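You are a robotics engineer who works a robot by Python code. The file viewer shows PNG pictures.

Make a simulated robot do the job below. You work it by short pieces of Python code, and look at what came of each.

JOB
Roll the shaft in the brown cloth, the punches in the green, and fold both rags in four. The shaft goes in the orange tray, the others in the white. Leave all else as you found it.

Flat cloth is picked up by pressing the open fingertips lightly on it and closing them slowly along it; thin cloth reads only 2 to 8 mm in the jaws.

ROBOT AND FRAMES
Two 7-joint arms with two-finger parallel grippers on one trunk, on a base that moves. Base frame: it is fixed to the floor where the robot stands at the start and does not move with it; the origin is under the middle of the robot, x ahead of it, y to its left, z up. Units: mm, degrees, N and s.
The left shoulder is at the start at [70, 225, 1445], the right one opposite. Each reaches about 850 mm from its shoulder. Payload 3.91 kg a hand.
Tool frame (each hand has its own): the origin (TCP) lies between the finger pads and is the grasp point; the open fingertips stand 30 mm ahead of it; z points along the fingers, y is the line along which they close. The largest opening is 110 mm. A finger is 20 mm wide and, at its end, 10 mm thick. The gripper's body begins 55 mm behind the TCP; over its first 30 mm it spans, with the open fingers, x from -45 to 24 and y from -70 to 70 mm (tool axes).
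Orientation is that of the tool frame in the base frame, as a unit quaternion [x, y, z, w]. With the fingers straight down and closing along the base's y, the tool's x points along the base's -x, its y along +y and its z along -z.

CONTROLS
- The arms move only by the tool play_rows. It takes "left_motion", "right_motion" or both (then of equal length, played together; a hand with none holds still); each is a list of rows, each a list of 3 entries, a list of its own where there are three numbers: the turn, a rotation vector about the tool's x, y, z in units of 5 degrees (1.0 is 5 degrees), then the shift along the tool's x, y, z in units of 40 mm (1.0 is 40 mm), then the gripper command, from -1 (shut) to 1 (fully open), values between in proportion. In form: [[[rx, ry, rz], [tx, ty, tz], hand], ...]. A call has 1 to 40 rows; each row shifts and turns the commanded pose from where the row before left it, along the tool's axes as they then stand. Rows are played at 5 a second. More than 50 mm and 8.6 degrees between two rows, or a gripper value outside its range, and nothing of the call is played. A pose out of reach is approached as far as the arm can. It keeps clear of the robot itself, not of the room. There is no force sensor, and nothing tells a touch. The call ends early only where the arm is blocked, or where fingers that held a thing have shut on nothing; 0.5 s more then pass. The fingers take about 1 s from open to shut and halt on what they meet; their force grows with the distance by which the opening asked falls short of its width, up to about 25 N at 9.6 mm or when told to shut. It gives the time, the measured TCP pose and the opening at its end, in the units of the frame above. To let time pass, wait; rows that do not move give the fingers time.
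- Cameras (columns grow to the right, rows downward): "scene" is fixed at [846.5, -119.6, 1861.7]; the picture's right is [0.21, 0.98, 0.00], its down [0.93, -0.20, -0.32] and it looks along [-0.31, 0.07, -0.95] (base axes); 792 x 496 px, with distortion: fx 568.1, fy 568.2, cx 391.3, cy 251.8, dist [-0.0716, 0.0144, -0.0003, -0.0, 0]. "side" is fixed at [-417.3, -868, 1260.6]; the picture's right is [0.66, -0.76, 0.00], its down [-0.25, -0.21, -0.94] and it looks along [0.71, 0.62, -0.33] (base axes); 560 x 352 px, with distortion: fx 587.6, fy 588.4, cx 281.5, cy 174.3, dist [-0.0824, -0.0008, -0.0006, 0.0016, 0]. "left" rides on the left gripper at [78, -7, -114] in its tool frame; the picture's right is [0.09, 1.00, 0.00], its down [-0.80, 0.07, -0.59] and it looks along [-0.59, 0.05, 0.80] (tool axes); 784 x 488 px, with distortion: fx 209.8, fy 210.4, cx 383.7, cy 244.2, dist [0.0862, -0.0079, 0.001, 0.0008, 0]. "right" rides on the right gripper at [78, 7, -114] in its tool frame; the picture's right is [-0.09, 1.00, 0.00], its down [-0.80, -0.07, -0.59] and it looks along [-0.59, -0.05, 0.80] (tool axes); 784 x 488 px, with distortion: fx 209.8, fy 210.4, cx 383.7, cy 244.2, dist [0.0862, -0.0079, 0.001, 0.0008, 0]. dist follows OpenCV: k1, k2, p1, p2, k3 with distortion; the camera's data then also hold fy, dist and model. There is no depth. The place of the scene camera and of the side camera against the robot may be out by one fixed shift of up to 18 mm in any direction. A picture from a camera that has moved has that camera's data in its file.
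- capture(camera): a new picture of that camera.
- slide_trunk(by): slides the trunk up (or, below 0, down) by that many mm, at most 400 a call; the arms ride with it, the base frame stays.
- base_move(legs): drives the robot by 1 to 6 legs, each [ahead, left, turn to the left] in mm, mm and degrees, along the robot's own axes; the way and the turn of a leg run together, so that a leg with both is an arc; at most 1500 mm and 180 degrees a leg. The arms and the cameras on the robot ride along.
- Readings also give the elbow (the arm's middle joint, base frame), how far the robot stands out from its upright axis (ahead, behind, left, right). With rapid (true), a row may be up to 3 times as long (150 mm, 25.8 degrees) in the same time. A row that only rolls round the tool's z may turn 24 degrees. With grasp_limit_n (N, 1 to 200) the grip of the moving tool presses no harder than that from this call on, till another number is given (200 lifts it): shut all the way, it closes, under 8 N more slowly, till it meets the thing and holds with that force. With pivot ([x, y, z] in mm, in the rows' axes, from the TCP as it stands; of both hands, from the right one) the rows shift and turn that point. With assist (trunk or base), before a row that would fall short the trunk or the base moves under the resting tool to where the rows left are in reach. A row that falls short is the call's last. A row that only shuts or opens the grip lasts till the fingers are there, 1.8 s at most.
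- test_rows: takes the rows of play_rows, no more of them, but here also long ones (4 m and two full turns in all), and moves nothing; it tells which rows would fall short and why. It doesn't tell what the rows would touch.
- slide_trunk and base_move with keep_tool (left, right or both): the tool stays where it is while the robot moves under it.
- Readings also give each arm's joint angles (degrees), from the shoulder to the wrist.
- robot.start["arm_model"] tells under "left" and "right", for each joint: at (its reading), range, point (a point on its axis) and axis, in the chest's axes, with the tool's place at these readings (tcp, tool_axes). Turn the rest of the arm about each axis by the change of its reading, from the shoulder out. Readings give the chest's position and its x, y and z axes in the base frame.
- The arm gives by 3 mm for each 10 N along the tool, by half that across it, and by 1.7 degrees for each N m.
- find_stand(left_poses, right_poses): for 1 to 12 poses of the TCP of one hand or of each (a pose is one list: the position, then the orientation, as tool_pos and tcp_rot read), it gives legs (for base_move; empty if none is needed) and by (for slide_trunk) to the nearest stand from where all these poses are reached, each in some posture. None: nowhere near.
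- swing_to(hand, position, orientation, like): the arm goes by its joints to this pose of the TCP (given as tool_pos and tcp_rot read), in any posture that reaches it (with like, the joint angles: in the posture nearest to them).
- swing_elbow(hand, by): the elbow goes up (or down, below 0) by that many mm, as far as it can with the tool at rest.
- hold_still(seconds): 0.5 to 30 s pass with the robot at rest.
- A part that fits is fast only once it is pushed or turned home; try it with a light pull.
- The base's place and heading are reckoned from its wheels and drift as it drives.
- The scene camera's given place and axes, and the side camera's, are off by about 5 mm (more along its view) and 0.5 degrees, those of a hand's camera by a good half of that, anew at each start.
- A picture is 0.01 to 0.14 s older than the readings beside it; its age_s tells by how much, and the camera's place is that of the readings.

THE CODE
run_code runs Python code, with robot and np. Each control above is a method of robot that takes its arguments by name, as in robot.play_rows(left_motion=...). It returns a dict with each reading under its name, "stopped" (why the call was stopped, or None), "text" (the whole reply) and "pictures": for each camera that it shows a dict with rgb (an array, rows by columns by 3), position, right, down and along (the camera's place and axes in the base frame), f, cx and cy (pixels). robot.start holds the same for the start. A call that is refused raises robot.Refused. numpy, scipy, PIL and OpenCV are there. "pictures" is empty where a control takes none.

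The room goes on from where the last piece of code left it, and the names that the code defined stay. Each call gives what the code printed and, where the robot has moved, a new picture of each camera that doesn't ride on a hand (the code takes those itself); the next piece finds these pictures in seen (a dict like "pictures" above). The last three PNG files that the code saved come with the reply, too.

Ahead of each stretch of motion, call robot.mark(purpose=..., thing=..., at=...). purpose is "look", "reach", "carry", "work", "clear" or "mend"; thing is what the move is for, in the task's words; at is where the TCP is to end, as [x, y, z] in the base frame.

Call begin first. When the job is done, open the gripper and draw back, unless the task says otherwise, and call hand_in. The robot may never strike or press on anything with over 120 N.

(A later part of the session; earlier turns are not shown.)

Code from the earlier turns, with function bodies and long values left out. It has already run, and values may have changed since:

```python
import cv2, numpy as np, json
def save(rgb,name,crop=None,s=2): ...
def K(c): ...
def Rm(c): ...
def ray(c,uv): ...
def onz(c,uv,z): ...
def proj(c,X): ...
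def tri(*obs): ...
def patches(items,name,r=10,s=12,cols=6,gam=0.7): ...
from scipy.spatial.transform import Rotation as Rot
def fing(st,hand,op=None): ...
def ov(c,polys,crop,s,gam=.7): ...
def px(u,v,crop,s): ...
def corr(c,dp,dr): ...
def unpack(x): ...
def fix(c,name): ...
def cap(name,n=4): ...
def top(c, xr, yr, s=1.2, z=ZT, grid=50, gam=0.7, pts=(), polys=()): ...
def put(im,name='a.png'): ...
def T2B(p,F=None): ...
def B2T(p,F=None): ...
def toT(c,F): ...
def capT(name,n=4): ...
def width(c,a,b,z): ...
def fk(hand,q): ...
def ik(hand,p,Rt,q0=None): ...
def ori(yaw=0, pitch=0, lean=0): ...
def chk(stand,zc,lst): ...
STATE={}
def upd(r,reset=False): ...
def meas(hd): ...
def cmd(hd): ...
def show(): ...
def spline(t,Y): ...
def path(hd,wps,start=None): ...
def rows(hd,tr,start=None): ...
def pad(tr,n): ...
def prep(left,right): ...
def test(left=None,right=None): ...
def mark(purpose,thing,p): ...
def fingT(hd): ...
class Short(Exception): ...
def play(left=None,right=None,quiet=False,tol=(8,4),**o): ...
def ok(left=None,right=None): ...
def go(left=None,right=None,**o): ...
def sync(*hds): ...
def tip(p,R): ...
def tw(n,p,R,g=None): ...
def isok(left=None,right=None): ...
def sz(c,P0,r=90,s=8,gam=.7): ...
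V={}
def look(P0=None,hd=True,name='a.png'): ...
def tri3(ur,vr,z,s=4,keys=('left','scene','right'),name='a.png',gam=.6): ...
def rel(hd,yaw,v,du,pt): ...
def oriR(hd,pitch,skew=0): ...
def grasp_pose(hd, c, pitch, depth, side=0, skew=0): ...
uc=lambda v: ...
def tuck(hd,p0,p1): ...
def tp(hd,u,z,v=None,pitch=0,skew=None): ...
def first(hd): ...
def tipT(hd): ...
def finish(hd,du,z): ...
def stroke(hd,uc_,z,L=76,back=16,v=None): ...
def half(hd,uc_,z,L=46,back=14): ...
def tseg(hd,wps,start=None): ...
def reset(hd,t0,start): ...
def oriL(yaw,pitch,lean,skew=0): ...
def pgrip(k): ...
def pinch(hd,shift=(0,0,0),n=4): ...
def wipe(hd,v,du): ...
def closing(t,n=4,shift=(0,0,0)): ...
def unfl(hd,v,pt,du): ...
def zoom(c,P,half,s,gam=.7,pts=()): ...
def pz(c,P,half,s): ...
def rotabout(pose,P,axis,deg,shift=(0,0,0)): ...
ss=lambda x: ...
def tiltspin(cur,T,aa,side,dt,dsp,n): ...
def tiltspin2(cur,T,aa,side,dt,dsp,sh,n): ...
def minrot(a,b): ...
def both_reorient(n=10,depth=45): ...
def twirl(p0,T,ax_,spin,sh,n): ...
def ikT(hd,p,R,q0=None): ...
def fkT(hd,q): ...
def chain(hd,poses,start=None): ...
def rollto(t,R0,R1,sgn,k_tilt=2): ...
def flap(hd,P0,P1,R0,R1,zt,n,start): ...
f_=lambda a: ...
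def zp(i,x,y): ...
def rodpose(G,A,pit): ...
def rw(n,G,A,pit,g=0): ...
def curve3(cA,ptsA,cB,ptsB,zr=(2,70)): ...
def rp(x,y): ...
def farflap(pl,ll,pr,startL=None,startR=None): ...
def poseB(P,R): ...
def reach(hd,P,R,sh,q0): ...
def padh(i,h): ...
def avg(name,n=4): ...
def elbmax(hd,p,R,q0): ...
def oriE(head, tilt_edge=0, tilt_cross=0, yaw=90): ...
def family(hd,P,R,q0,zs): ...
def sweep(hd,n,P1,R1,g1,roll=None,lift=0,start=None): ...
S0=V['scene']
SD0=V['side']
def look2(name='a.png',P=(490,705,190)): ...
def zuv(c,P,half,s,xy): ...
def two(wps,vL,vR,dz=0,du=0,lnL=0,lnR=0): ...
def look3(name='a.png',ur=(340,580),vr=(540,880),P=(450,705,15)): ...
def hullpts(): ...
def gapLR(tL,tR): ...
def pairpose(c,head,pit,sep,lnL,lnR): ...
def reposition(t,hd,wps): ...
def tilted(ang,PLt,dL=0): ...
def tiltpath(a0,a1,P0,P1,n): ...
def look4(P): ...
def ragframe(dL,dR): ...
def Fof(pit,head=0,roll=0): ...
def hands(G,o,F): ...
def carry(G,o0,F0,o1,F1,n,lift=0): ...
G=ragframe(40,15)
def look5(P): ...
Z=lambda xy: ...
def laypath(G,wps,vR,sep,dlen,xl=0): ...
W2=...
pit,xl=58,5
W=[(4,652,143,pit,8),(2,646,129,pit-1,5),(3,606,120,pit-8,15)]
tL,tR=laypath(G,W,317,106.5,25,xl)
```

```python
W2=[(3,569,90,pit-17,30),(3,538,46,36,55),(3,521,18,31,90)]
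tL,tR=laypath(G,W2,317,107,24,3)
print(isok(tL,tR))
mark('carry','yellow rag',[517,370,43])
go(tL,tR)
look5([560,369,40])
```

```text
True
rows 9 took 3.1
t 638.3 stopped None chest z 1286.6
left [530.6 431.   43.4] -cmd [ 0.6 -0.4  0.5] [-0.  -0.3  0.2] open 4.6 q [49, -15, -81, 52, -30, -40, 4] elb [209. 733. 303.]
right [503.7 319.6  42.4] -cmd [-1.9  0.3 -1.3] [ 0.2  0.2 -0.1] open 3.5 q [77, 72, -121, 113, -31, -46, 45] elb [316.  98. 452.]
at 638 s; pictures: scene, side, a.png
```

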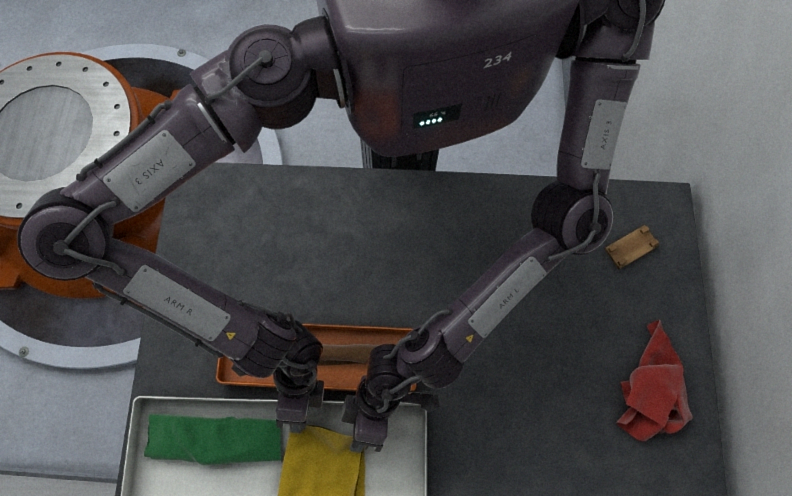

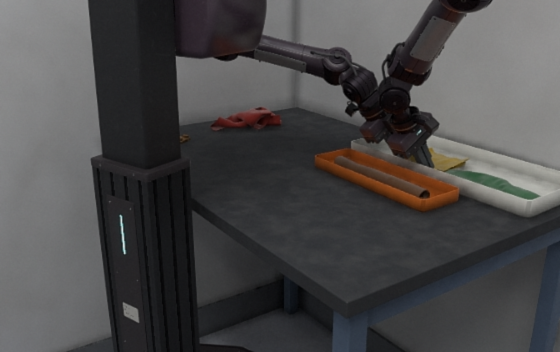

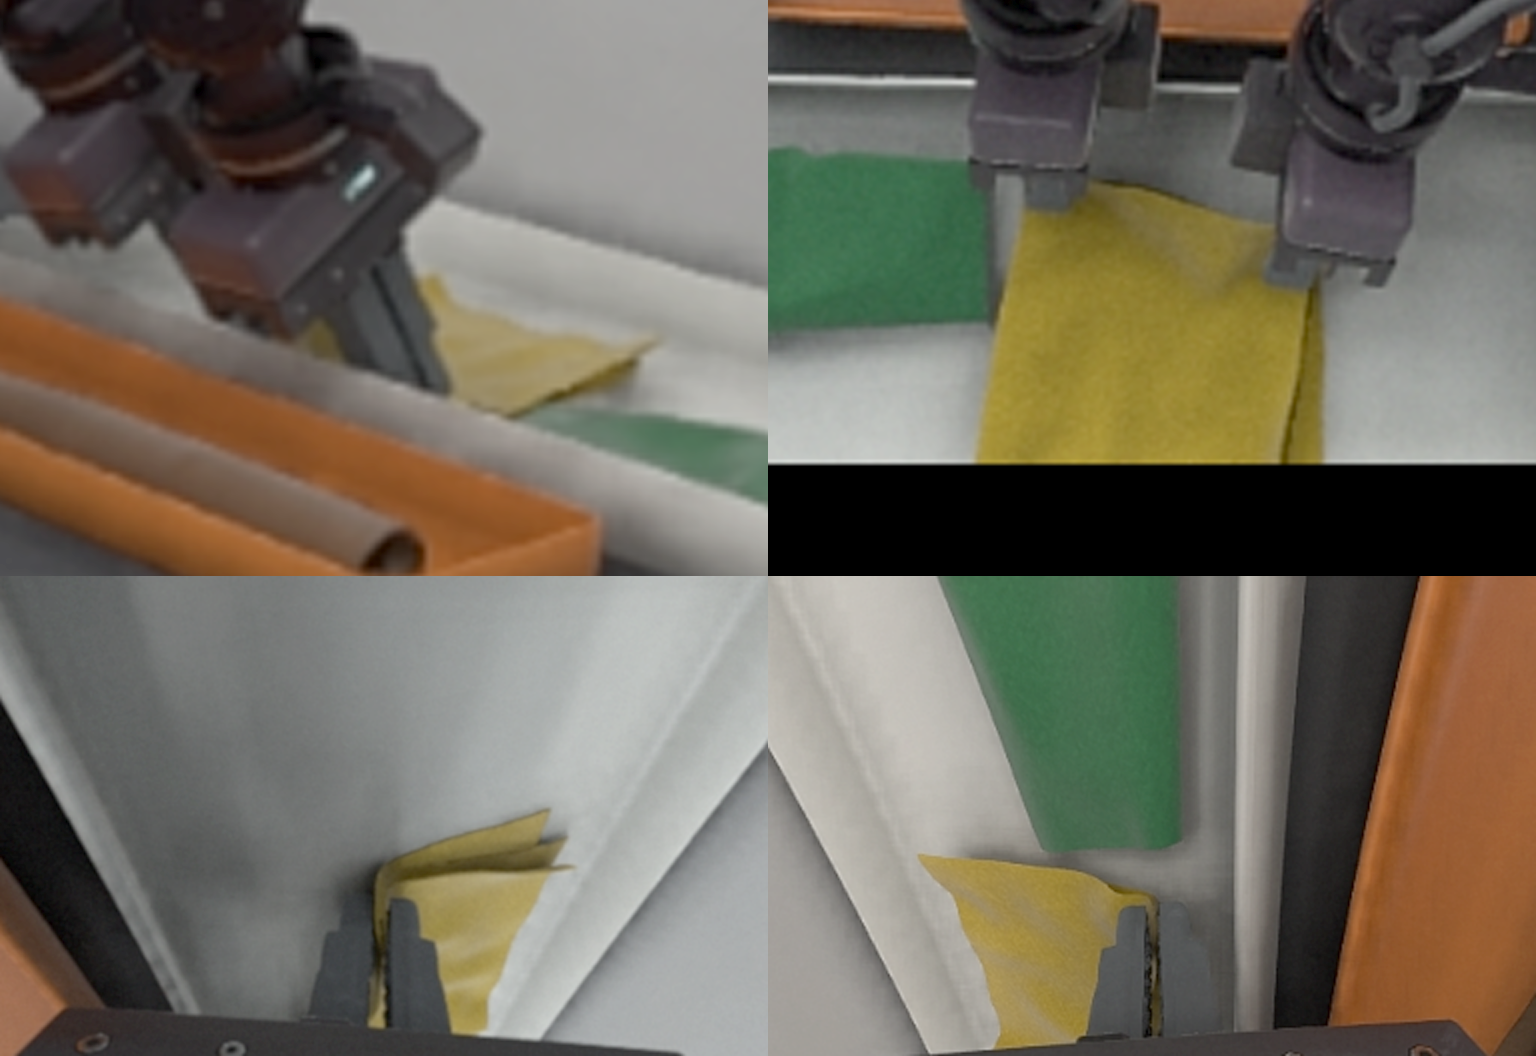

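```python
def release(hd,g=28,back=70,up=35):
    p,R=cmd(hd);y=R[:,1]*np.sign(R[2,1]);z=R[:,2]
    p1=p+y*(g/2-1)+np.array([0,0,1.])
    return path(hd,[(3,p1,R,g),(1,p1,R,g),(5,p1-z*back+np.array([0,0,up*.3]),R,g),(3,p1-z*(back+35)+np.array([0,0,up]),R,g)])
tL=release('left');tR=release('right');print(isok(tL,tR),gapLR(tL,tR))
mark('clear','yellow rag',[475,370,170])
go(tL,tR)
look5([560,369,40])
put(np.hstack([top(V[k],(460,700),(260,500),s=3,z=9,grid=20,gam=.6) for k in('left','right')]),'b.png')
```

```text
False [32, 32, 32, 32, 33, 36, 39, 42, 44, 47, 49, 51]
left hand would fall short: row 2 (row 2: the arm would meet the robot's body; short by 5.0 mm and 0.0 degrees; another posture of the arm reaches the last pose; with assist the robot looks for a place from which the rows are in reach)
Traceback (most recent call last):
  File "code268", line 7, in <module>
    go(tL,tR)
    ~~^^^^^^^
  File "code16", line 7, in go
    ok(left,right);return play(left,right,**o)
    ~~^^^^^^^^^^^^
  File "code16", line 5, in ok
    if 'every row is in reach' not in t: print(t);raise Short()
                                                  ^^^^^^^^^^^^^
Short
at 638 s; pictures: scene, side
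```

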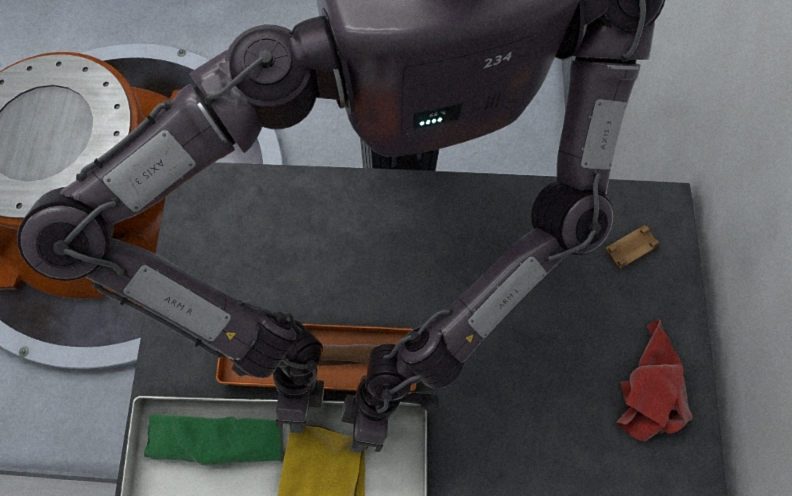

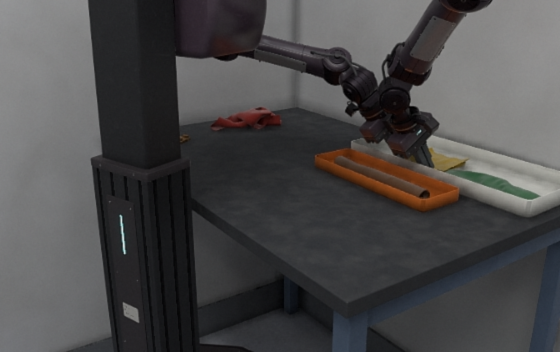

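```python
p,R=cmd('left');g=28;z=R[:,2]
p1=p+np.array([-1,1,g/2*0.52+1.5])
tL=path('left',[(3,p1,R,g),(1,p1,R,g),(5,p1-z*70+np.array([0,0,8]),R,g),(3,p1-z*105+np.array([0,10,30]),R,g)])
print(isok(tL,tR),gapLR(tL,tR))
mark('clear','yellow rag',[475,370,170])
go(tL,tR)
look5([560,369,40])
put(np.hstack([top(V[k],(460,700),(260,500),s=3,z=9,grid=20,gam=.6) for k in('left','right')]),'b.png')
```

```text
True [33, 34, 35, 35, 35, 37, 40, 43, 46, 51, 58, 61]
rows 12 took 3.0
t 641.3 stopped None chest z 1286.3
left [477.3 468.6 167.2] -cmd [ 0.8  0.2 -1.6] [0.3 0.1 0.2] open 28.3 q [47, -4, -64, 83, -61, -59, 22] elb [196. 787. 291.]
right [461.8 325.6 175.3] -cmd [-1.2 -1.9 -0.8] [ 0.2  0.2 -0.1] open 28.5 q [89, 83, -107, 135, -69, -44, 67] elb [274.  65. 479.]
at 641 s; pictures: scene, side, a.png, b.png
```

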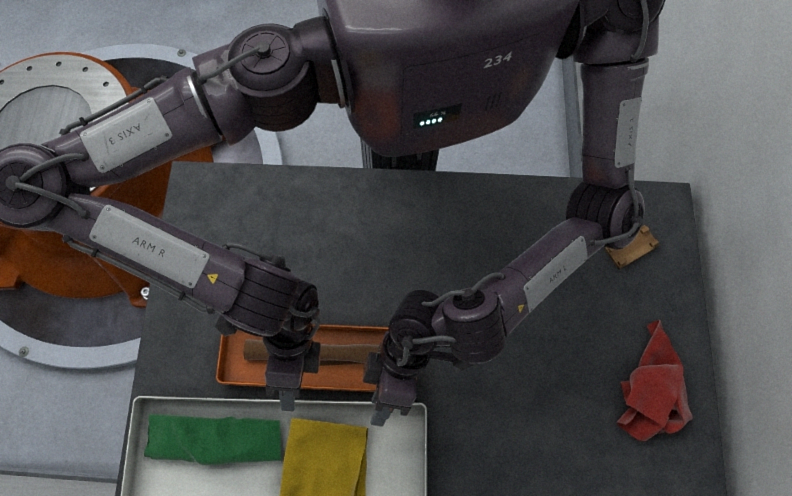

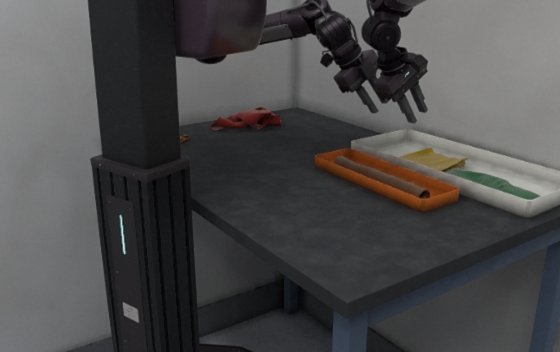

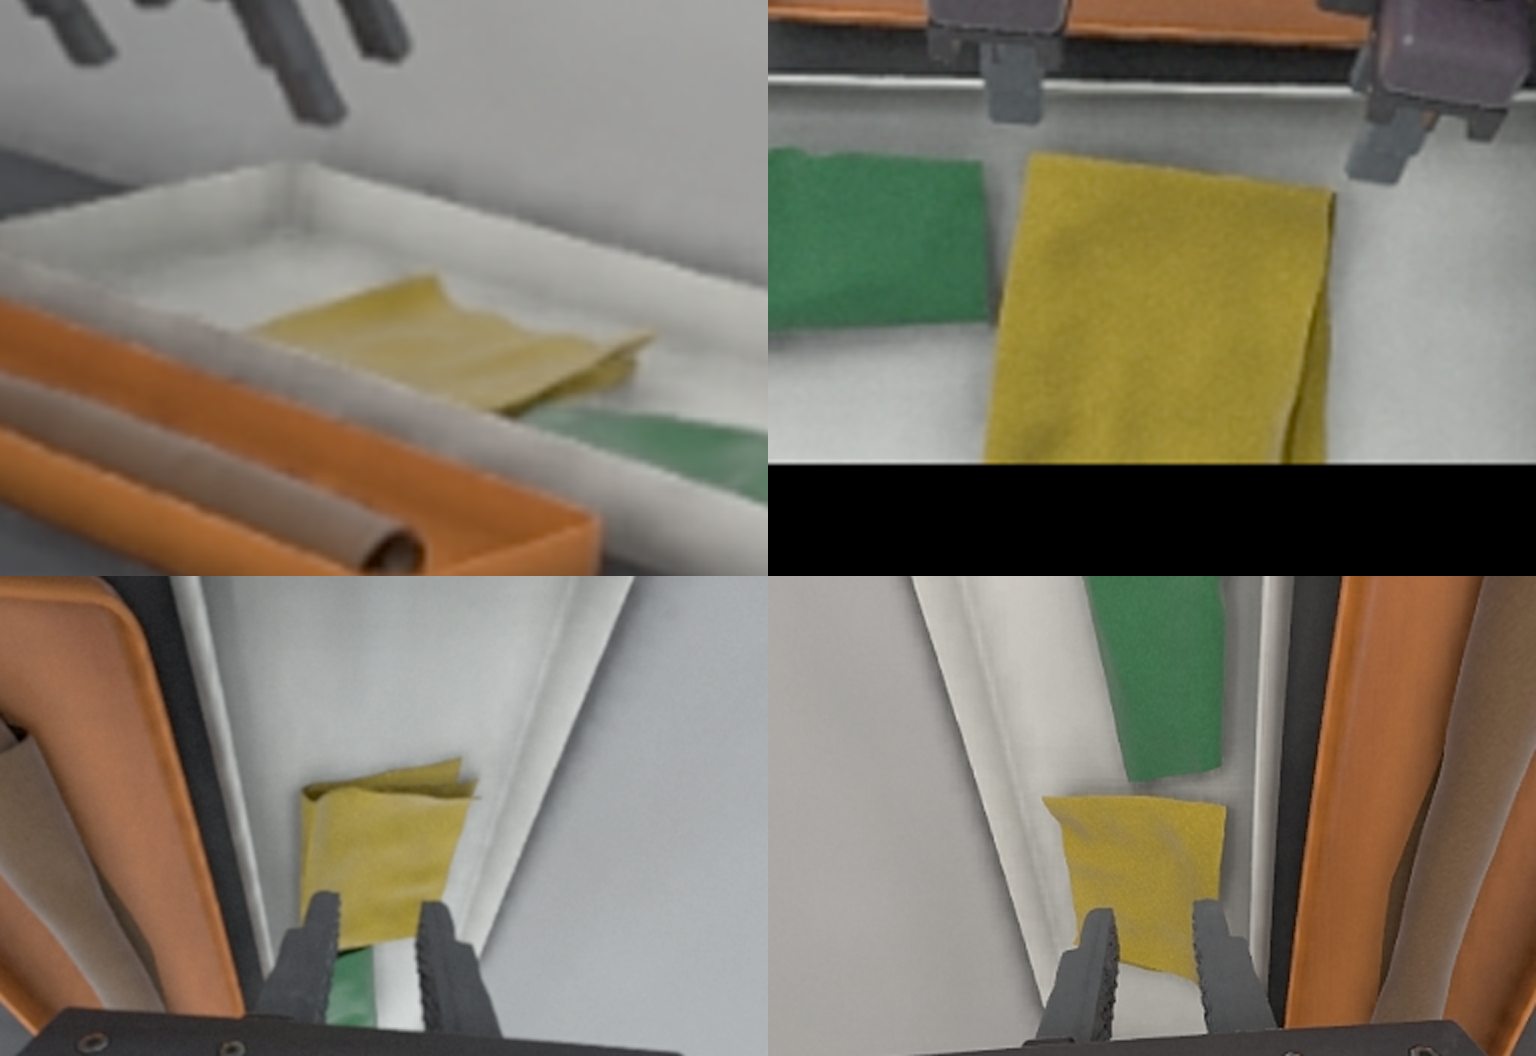

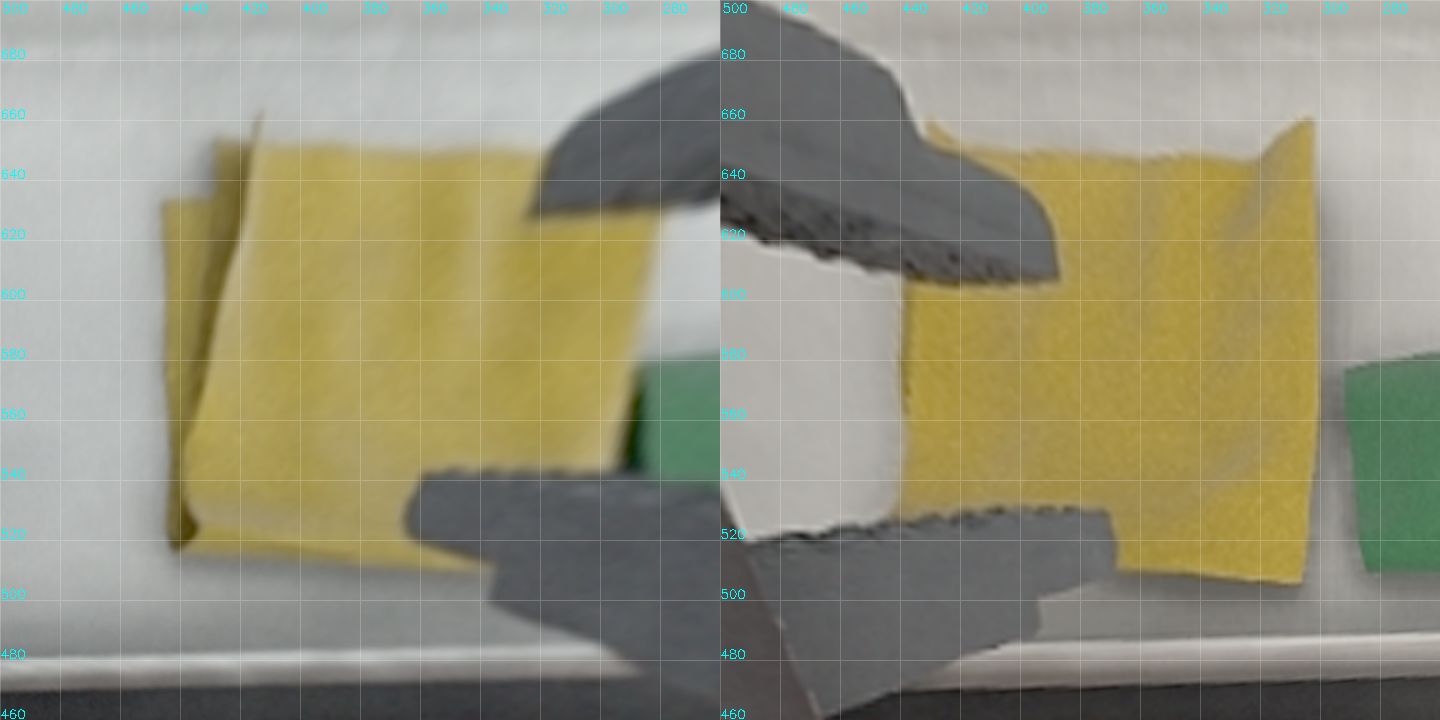

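```python
V['left']=capT('left',8);V['right']=capT('right',8);V['side']=capT('side',8)
a=ov(V['left'],[],(335,120,445,235),7,gam=.6);b=ov(V['right'],[],(320,135,430,250),7,gam=.6)
put(np.hstack([a,b]),'a.png')
put(zoom(V['side'],[580,375,15],(42,18),18,gam=.6),'b.png')
```

```text
at 641 s; pictures: a.png, b.png
```

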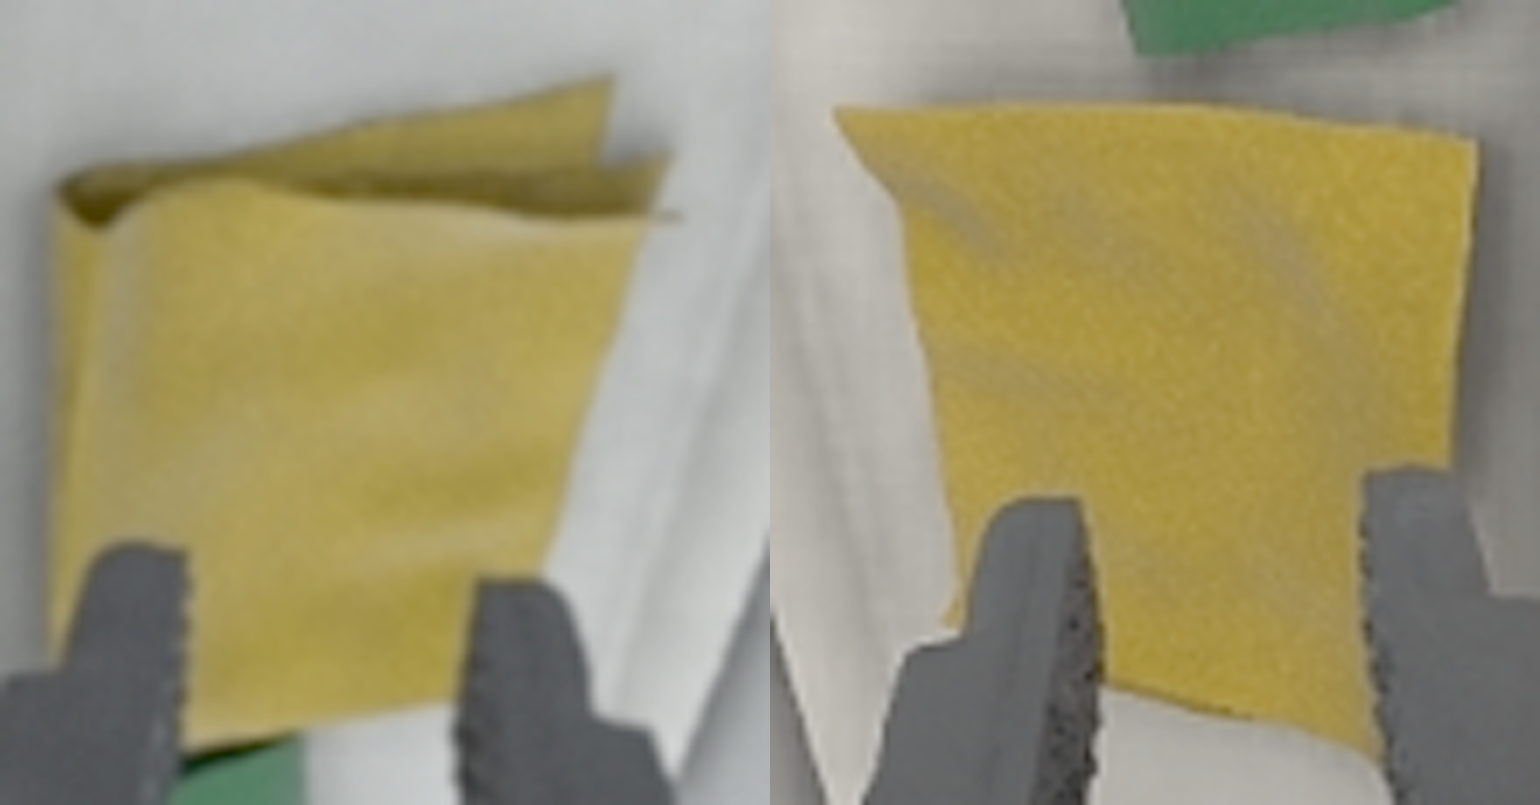

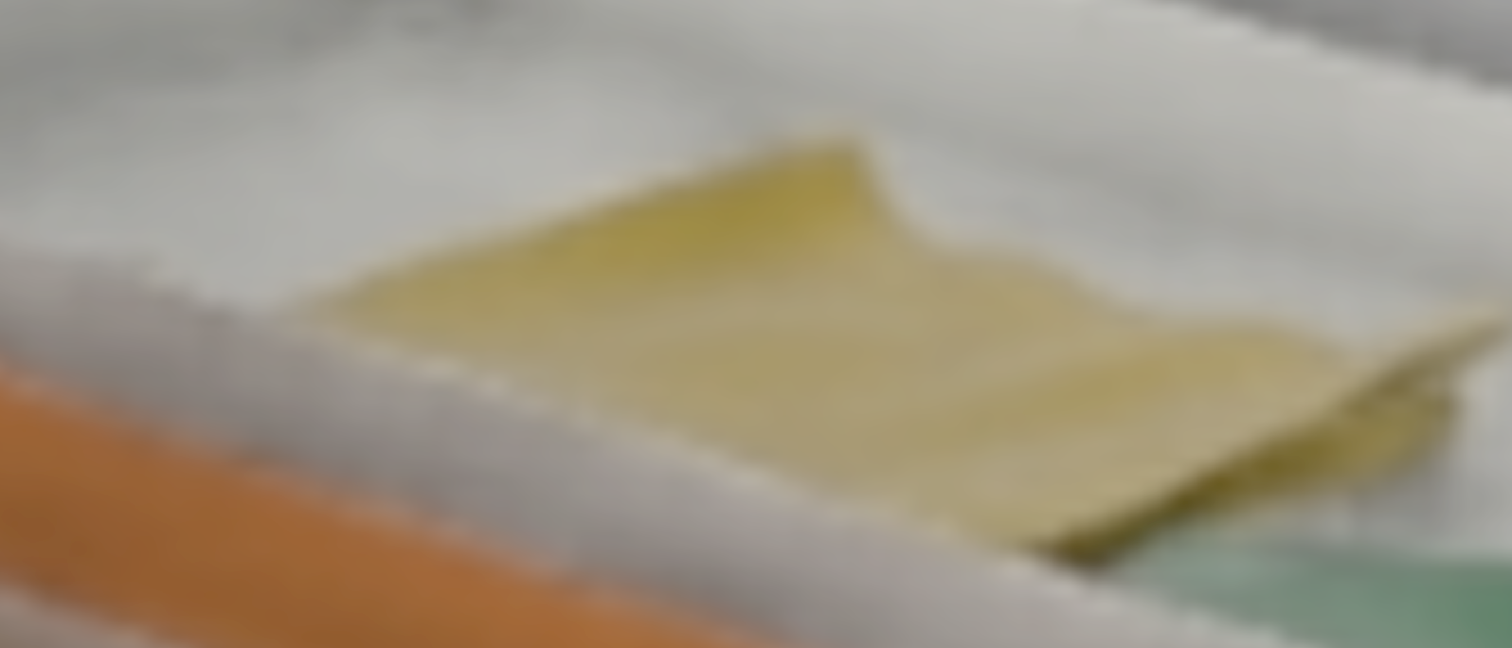

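```python
V['scene']=capT('scene',12);V['side']=capT('side',12)
a=top(V['scene'],(280,540),(870,1060),s=4,z=5,grid=20,gam=.5)
b=zoom(V['side'],[420,965,15],(42,18),10,gam=.55)
put(np.hstack([a,padh(b,a.shape[0])]),'a.png')
```

```text
at 641 s; pictures: a.png
```

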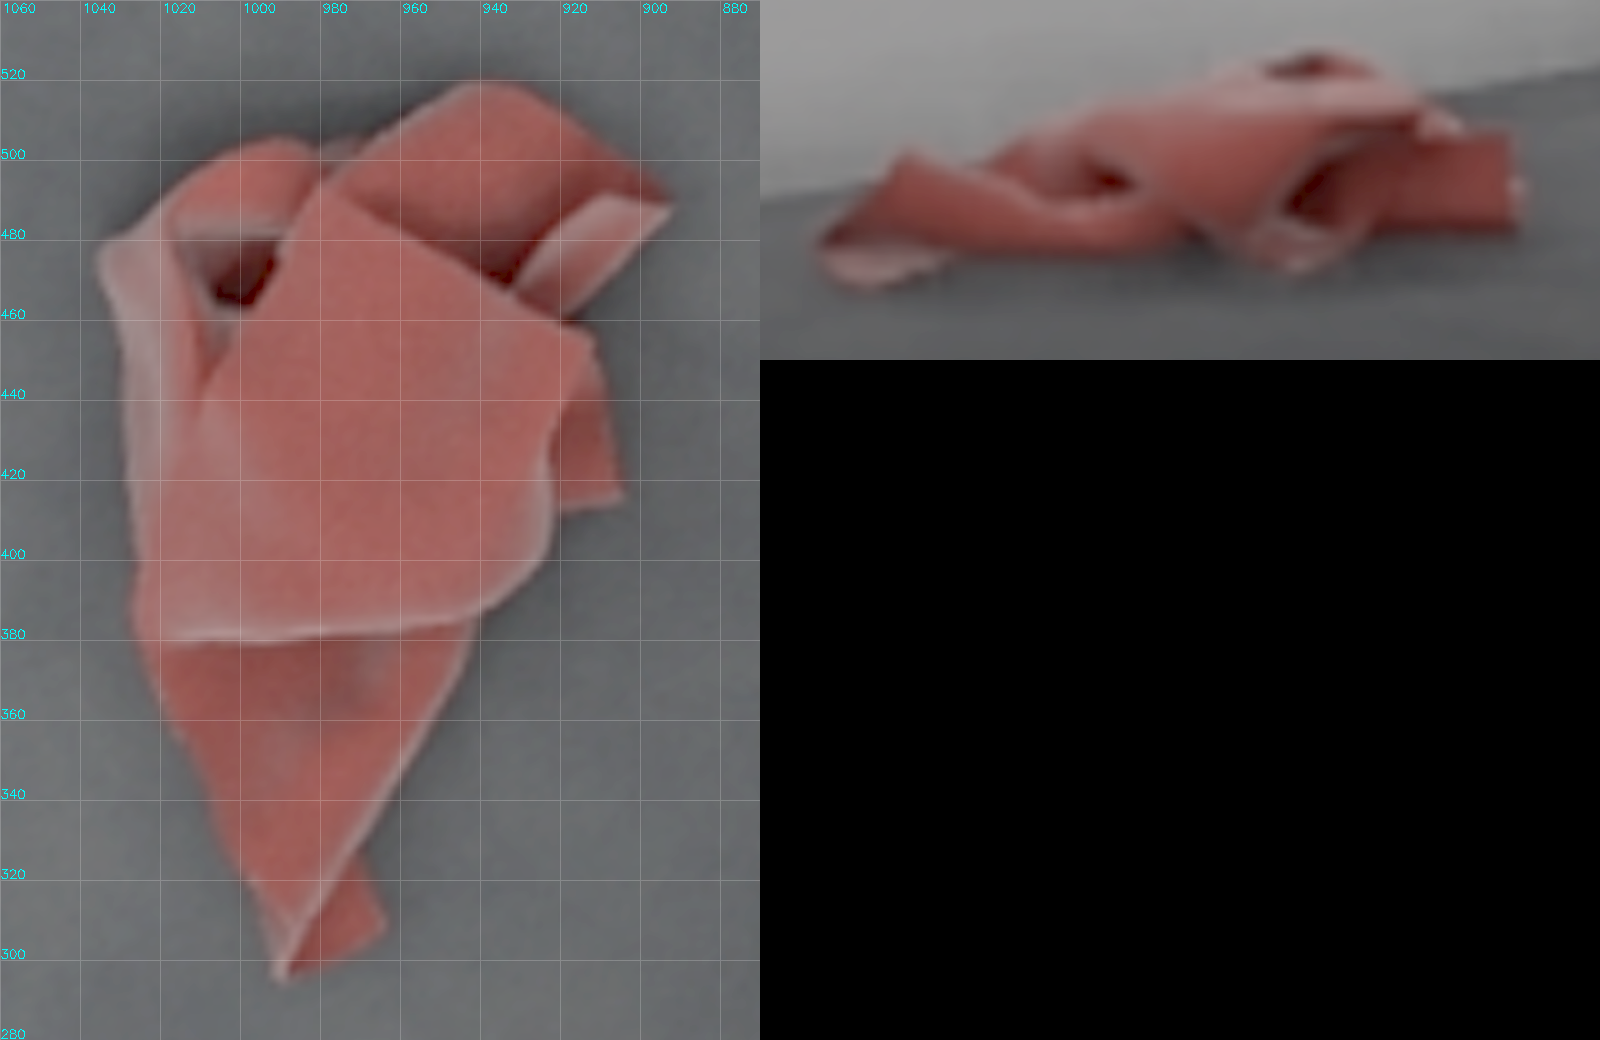

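```python
tL=sweep('left',16,[400,862,85],ori(0,0,0),40,lift=10)
test(tL,None)
mark('reach','red rag',[400,862,115])
go(tL,None,rapid=True)
V['left']=capT('left',8);V['scene']=capT('scene');V['side']=capT('side');V['right']=capT('right')
put(ov(V['left'],[],(380,0,660,300),4,gam=.6),'a.png')
```

```text
left_motion 16 max step 37.7 mm 9.2 deg
every row is in reach
rows 16 took 3.7
t 645.0 stopped None chest z 1287.5
left [399.8 862.5 114.7] -cmd [-0.2  0.5 -0.3] [0.1 0.1 0.2] open 38.4 q [85, 37, -102, 86, -74, -4, 120] elb [153. 988. 460.]
right [461.4 326.9 175. ] -cmd [-1.5 -0.5 -1.1] [ 0.2  0.2 -0.1] open 28.5 q [88, 83, -107, 135, -68, -44, 66] elb [273.  65. 480.]
at 645 s; pictures: scene, side, a.png
```

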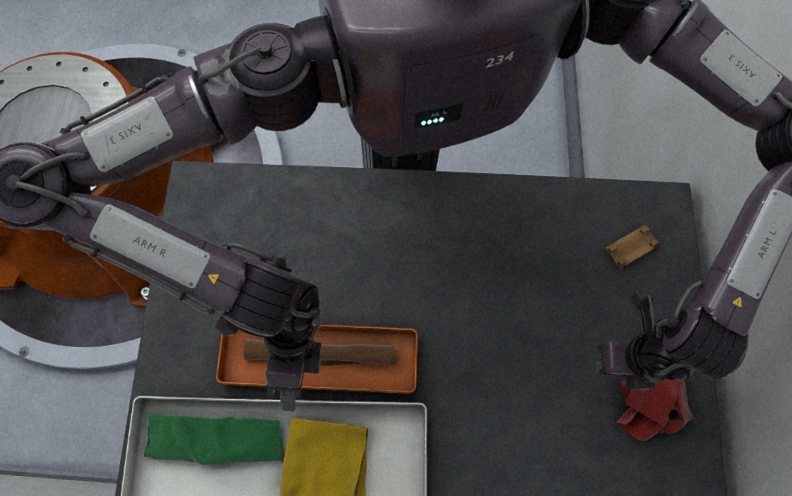

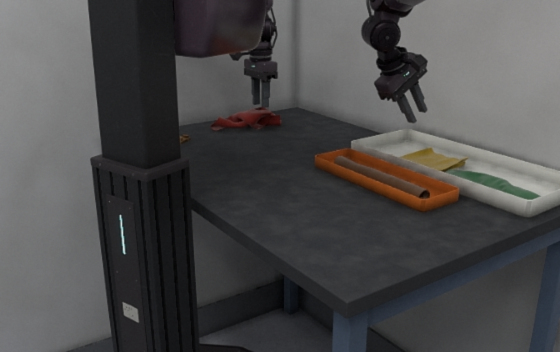

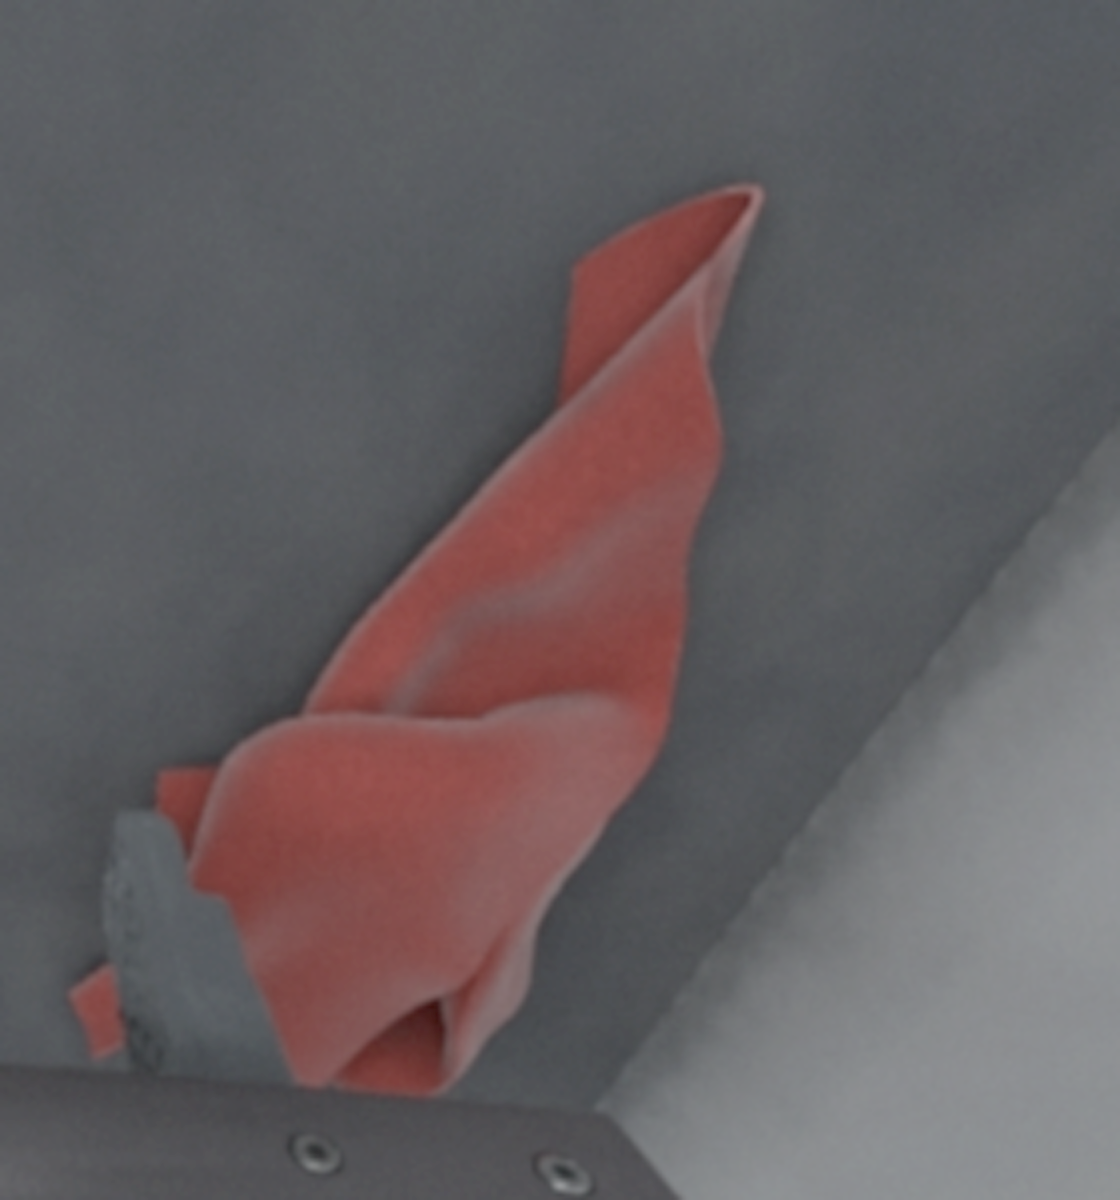

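```python
Z=lambda xy:zuv(SD0,[420,965,15],(42,18),10,(xy[0]-760,xy[1]))
sp=lambda u,v:proj(S0,np.array([[u,v,5.]]))[0]
print(tri((SD0,Z((908,152))),(V['left'],(554.6,71)),(S0,sp(313.7,986))))
ridgeL=[(380+x/4-.4,y/4-.4) for x,y in[(700,285),(600,372),(500,470),(400,585),(340,655)]]
ridgeS=[Z(p) for p in[(908,152),(950,165),(1000,182),(1040,200),(1090,205)]]
print(curve3(V['left'],ridgeL,SD0,ridgeS,zr=(2,45)))
print(onz(V['left'],(380+575/4,268/4),2),onz(V['left'],(380+158/4,772/4),2))
q=np.array(STATE['left_joint angles'])
for ln in(10,20,28):
    R=oriL(0,0,ln,-27);print(ln,np.round(R[:,2],2),*elbmax('left',tip([322,972,12],R),R,q))
```

```text
(array([317.6, 967.3,  40.9]), [2.8, 5.9, 3.8])
[[3.119e+02 9.654e+02 4.420e+01 2.500e+00]
 [3.230e+02 9.585e+02 3.950e+01 1.000e-01]
 [3.381e+02 9.514e+02 3.320e+01 0.000e+00]
 [3.604e+02 9.447e+02 2.320e+01 0.000e+00]
 [3.759e+02 9.373e+02 2.200e+01 2.700e+00]]
[307.88160836 965.73216023   2.        ] [415.88456132 905.90447351   2.        ]
10 [ 0.08  0.15 -0.98] [  98.   44. -141.   96.  -45.   -8.   93.] 0.0 [ 117. 1013.  505.] 1036 [305. 938. 229.]
20 [ 0.16  0.3  -0.94] [  97.   43. -140.  100.  -47.  -22.   98.] 0.0 [ 124. 1009.  499.] 1034 [288. 905. 219.]
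28 [ 0.21  0.42 -0.88] [  93.   41. -138.  102.  -50.  -34.  103.] 0.0 [ 130. 1006.  485.] 1030 [275. 880. 206.]
at 645 s; pictures: none, as the robot has not moved
```

```python
RG=oriL(0,0,30,-30);zg=RG[:,2];Pg=np.array([331,965,24.])
tL=path('left',[tw(7,Pg-zg*52,RG,46),tw(4,Pg,RG,46)])
test(tL,None)
q=np.array(STATE['left_joint angles'])
for x in tL[::2]:
    o=elbmax('left',x[0],x[1],q);q=o[0];print(o[2],o[3],np.round(x[0]+30*x[1][:,2]))
```

```text
left_motion 11 max step 21.2 mm 8.3 deg
every row is in reach
[150. 991. 463.] 997 [390. 869.  85.]
[ 137. 1001.  481.] 1012 [361. 894.  82.]
[ 125. 1008.  495.] 1026 [331. 922.  77.]
[ 118. 1012.  502.] 1033 [318. 942.  69.]
[ 118. 1013.  489.] 1032 [324. 957.  44.]
[ 119. 1012.  475.] 1028 [331. 965.  24.]
at 645 s; pictures: scene, side
```

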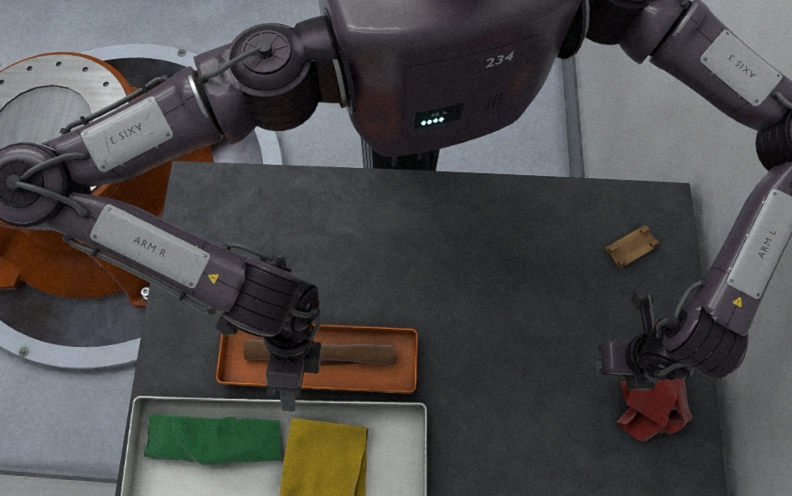

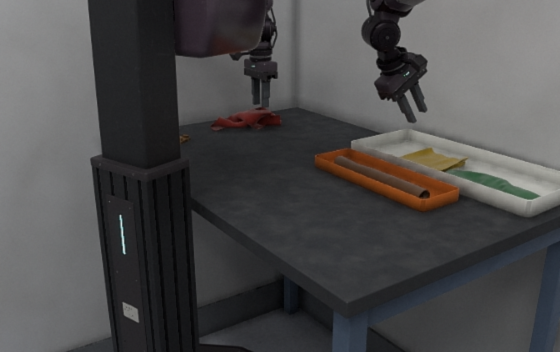

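```python
mark('reach','red rag',tL[-1][0])
go(tL,None)
V['left']=capT('left');V['side']=capT('side')
put(np.hstack([ov(V['left'],[],(290,90,490,270),4,gam=.6),padh(zoom(V['side'],[380,965,25],(42,28),9,gam=.55),720)]),'a.png')
```

```text
rows 11 took 3.1
t 648.1 stopped None chest z 1287.0
left [323.5 952.   50.1] -cmd [-0.  -0.1  0.1] [-0.   0.3 -0. ] open 45.3 q [84, 48, -122, 104, -57, -42, 94] elb [  99. 1020.  454.]
right [461.3 327.2 175.3] -cmd [-1.7 -0.3 -0.8] [ 0.2  0.2 -0.1] open 28.5 q [89, 83, -107, 135, -68, -44, 66] elb [274.  65. 480.]
at 648 s; pictures: scene, side, a.png
```

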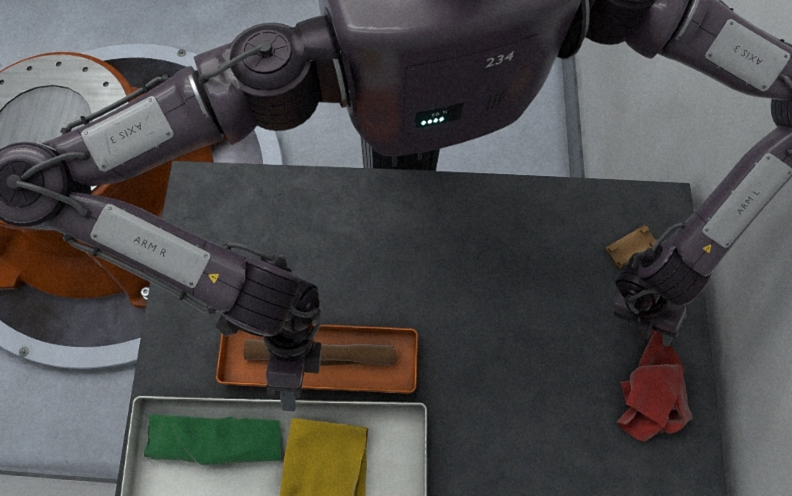

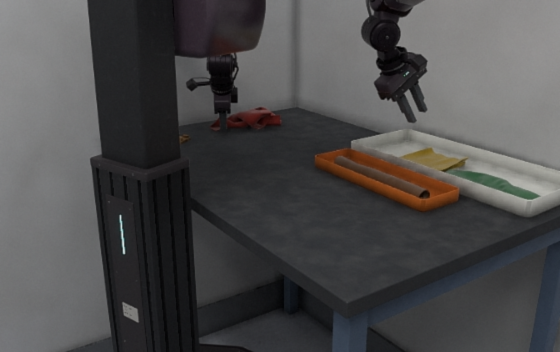

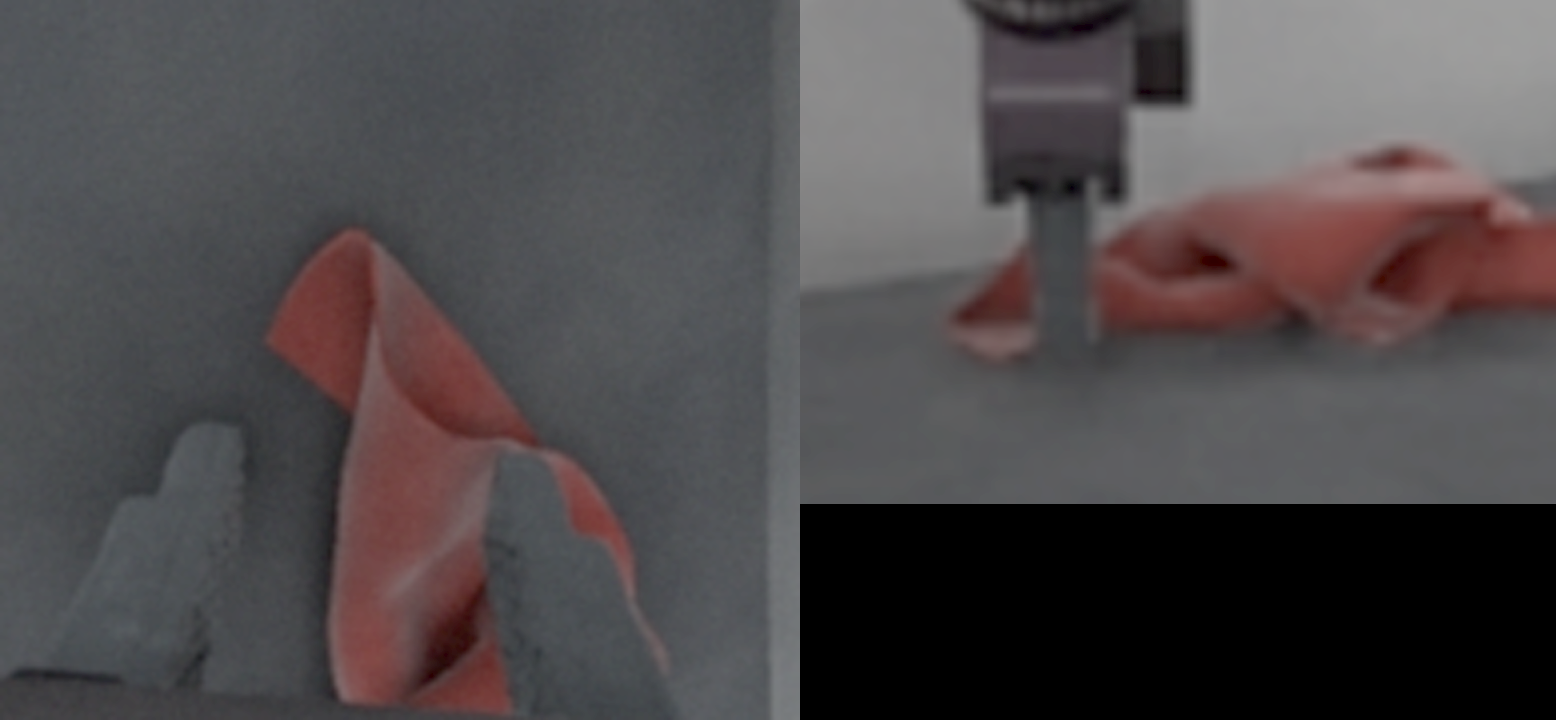

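```python
Z=lambda xy:zuv(V['side'],[380,965,25],(42,28),9,(xy[0]-800,xy[1]))
Lp=lambda x,y:(290+x/4-.4,90+y/4-.4)
p,R=meas('left');tp=p+30*R[:,2]
for a,b in(((1028,243),(376,318)),((950,325),(355,232)),((1008,357),(267,340))):
    X=tri((V['side'],Z(a)),(V['left'],Lp(*b)));print(X,np.round((X[0]-tp)@R,1))
for z in(20,25,30,35,40,45): 
    X=onz(V['left'],Lp(376,318),z);print(z,np.round(X),np.round((X-tp)@R,1))
print(np.round(proj(V['side'],np.array([tp-R[:,1]*28+R[:,0]*10,tp-R[:,1]*28-R[:,0]*10]))),Z((1030,345)),Z((1097,345)))
```

```text
(array([310. , 973. ,  32.8]), [11.8, 11.8]) [22.1  1.3 -9.2]
(array([297.2, 986.1,   8.6]), [0.9, 0.9]) [39.6 -6.5 14.3]
(array([3.081e+02, 9.653e+02, 3.000e-01]), [0.6, 0.6]) [ 19.7 -21.5  15.2]
20 [305. 980.  20.] [29.9 -2.1  3.7]
25 [302. 978.  25.] [31.7 -2.3 -2.2]
30 [299. 976.  30.] [33.5 -2.5 -8. ]
35 [296. 975.  35.] [ 35.3  -2.6 -13.9]
40 [293. 973.  40.] [ 37.1  -2.8 -19.7]
45 [290. 971.  45.] [ 38.8  -3.  -25.6]
[[220. 128.]
 [226. 128.]] (219.11111111111111, 128.88888888888889) (226.55555555555554, 128.88888888888889)
at 648 s; pictures: none, as the robot has not moved
```

```python
p,R=cmd('left')
tL=path('left',[(2,p+R[:,0]*9+R[:,2]*1,R,36),(4,p+R[:,0]*10+R[:,2]*3,R,0),(1,p+R[:,0]*10+R[:,2]*3,R,0)])
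go(tL,None)
V['left']=capT('left')
put(ov(V['left'],[],(290,90,490,270),4,gam=.6),'a.png')
q=np.array(STATE['left_joint angles'])
for yw,pit in((20,0),(20,15),(0,15),(-30,15)):
    R=ori(yw,pit,0);print(yw,pit,*elbmax('left',tip([470,740,345],R),R,q))
```

```text
rows 7 took 12.0
t 660.1 stopped None chest z 1287.0
left [315.7 958.5  47.3] -cmd [ 0.1  0.2 -0.1] [ 0.1  0.3 -0. ] open 2.1 q [84, 50, -123, 104, -55, -43, 93] elb [  90. 1024.  455.]
right [461.3 327.2 175.3] -cmd [-1.7 -0.3 -0.8] [ 0.2  0.2 -0.1] open 28.5 q [89, 83, -107, 135, -68, -44, 66] elb [274.  65. 480.]
20 0 [ 123.    9. -115.   74.  -82.   37.  151.] 0.0 [202. 862. 645.] 913 [470. 740. 565.]
20 15 [115.  23. -97.  92. -82.  12. 161.] 0.0 [180. 931. 607.] 949 [413. 740. 558.]
0 15 [115.  23. -97.  92. -82.  12. 141.] 0.0 [180. 931. 607.] 949 [413. 740. 558.]
-30 15 [115.  23. -97.  92. -82.  12. 111.] 0.0 [180. 931. 607.] 949 [413. 740. 558.]
at 660 s; pictures: scene, side, a.png
```

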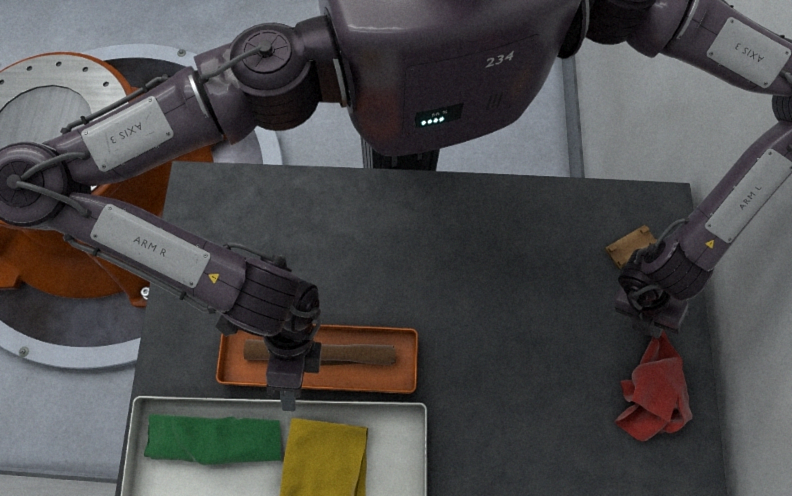

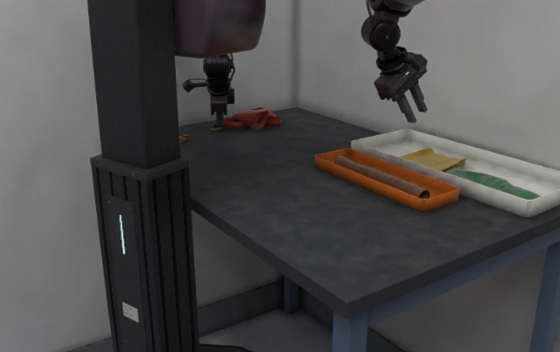

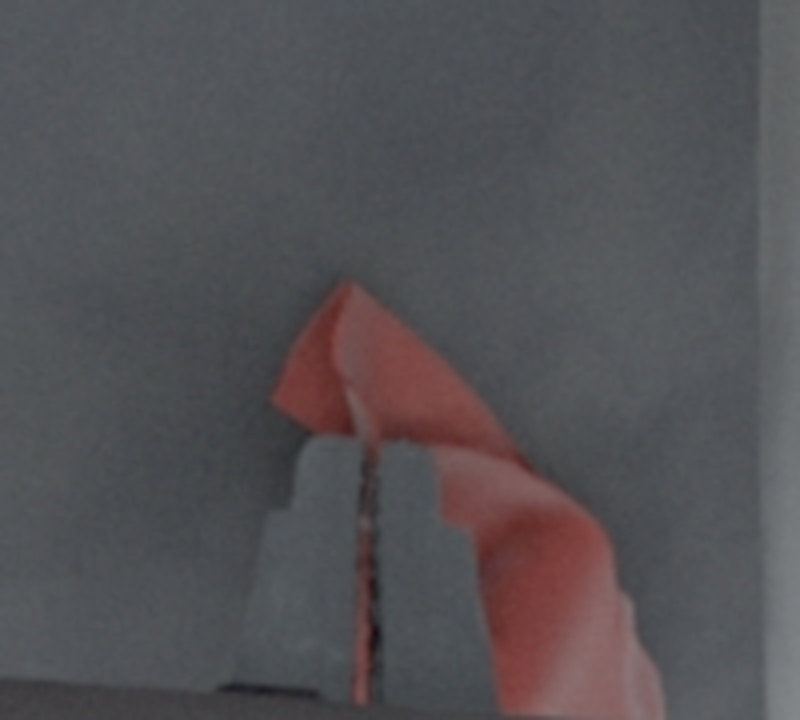

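```python
RH=ori(8,10,0)
tL=path('left',[tw(6,[350,925,130],oriL(0,3,20,-20)),tw(13,[510,760,365],RH)])
RS_=oriL(90,0,72,-28)
tR=sweep('right',19,[440,570,175],RS_,60,lift=15)
test(tL,tR);print(gapLR(tL,tR))
q=np.array(STATE['left_joint angles'])
for x in tL[::3]:
    o=elbmax('left',x[0],x[1],q);q=o[0];print(o[2],o[3],end=' | ')
print(ikT('right',tR[-1][0],tR[-1][1],np.array(STATE['right_joint angles']))[:2])
```

```text
left_motion 19 max step 33.4 mm 3.5 deg
right_motion 19 max step 17.3 mm 6.3 deg
every row is in reach
[441, 434, 425, 415, 401, 382, 362, 343, 326, 311, 292, 274, 263, 259, 260, 264, 269, 274, 277]
[  91. 1024.  458.] 1031 | [  99. 1022.  487.] 1031 | [ 110. 1016.  510.] 1026 | [139. 992. 549.] 1009 | [168. 952. 593.] 976 | [190. 908. 621.] 939 | [198. 886. 631.] 919 | (array([ 44.5913815 ,  74.82078676, -97.20796572, 126.67470776,
        23.1083568 ,  -8.01694896,  53.03666571]), np.float64(0.001819053790989009))
at 660 s; pictures: scene, side
```

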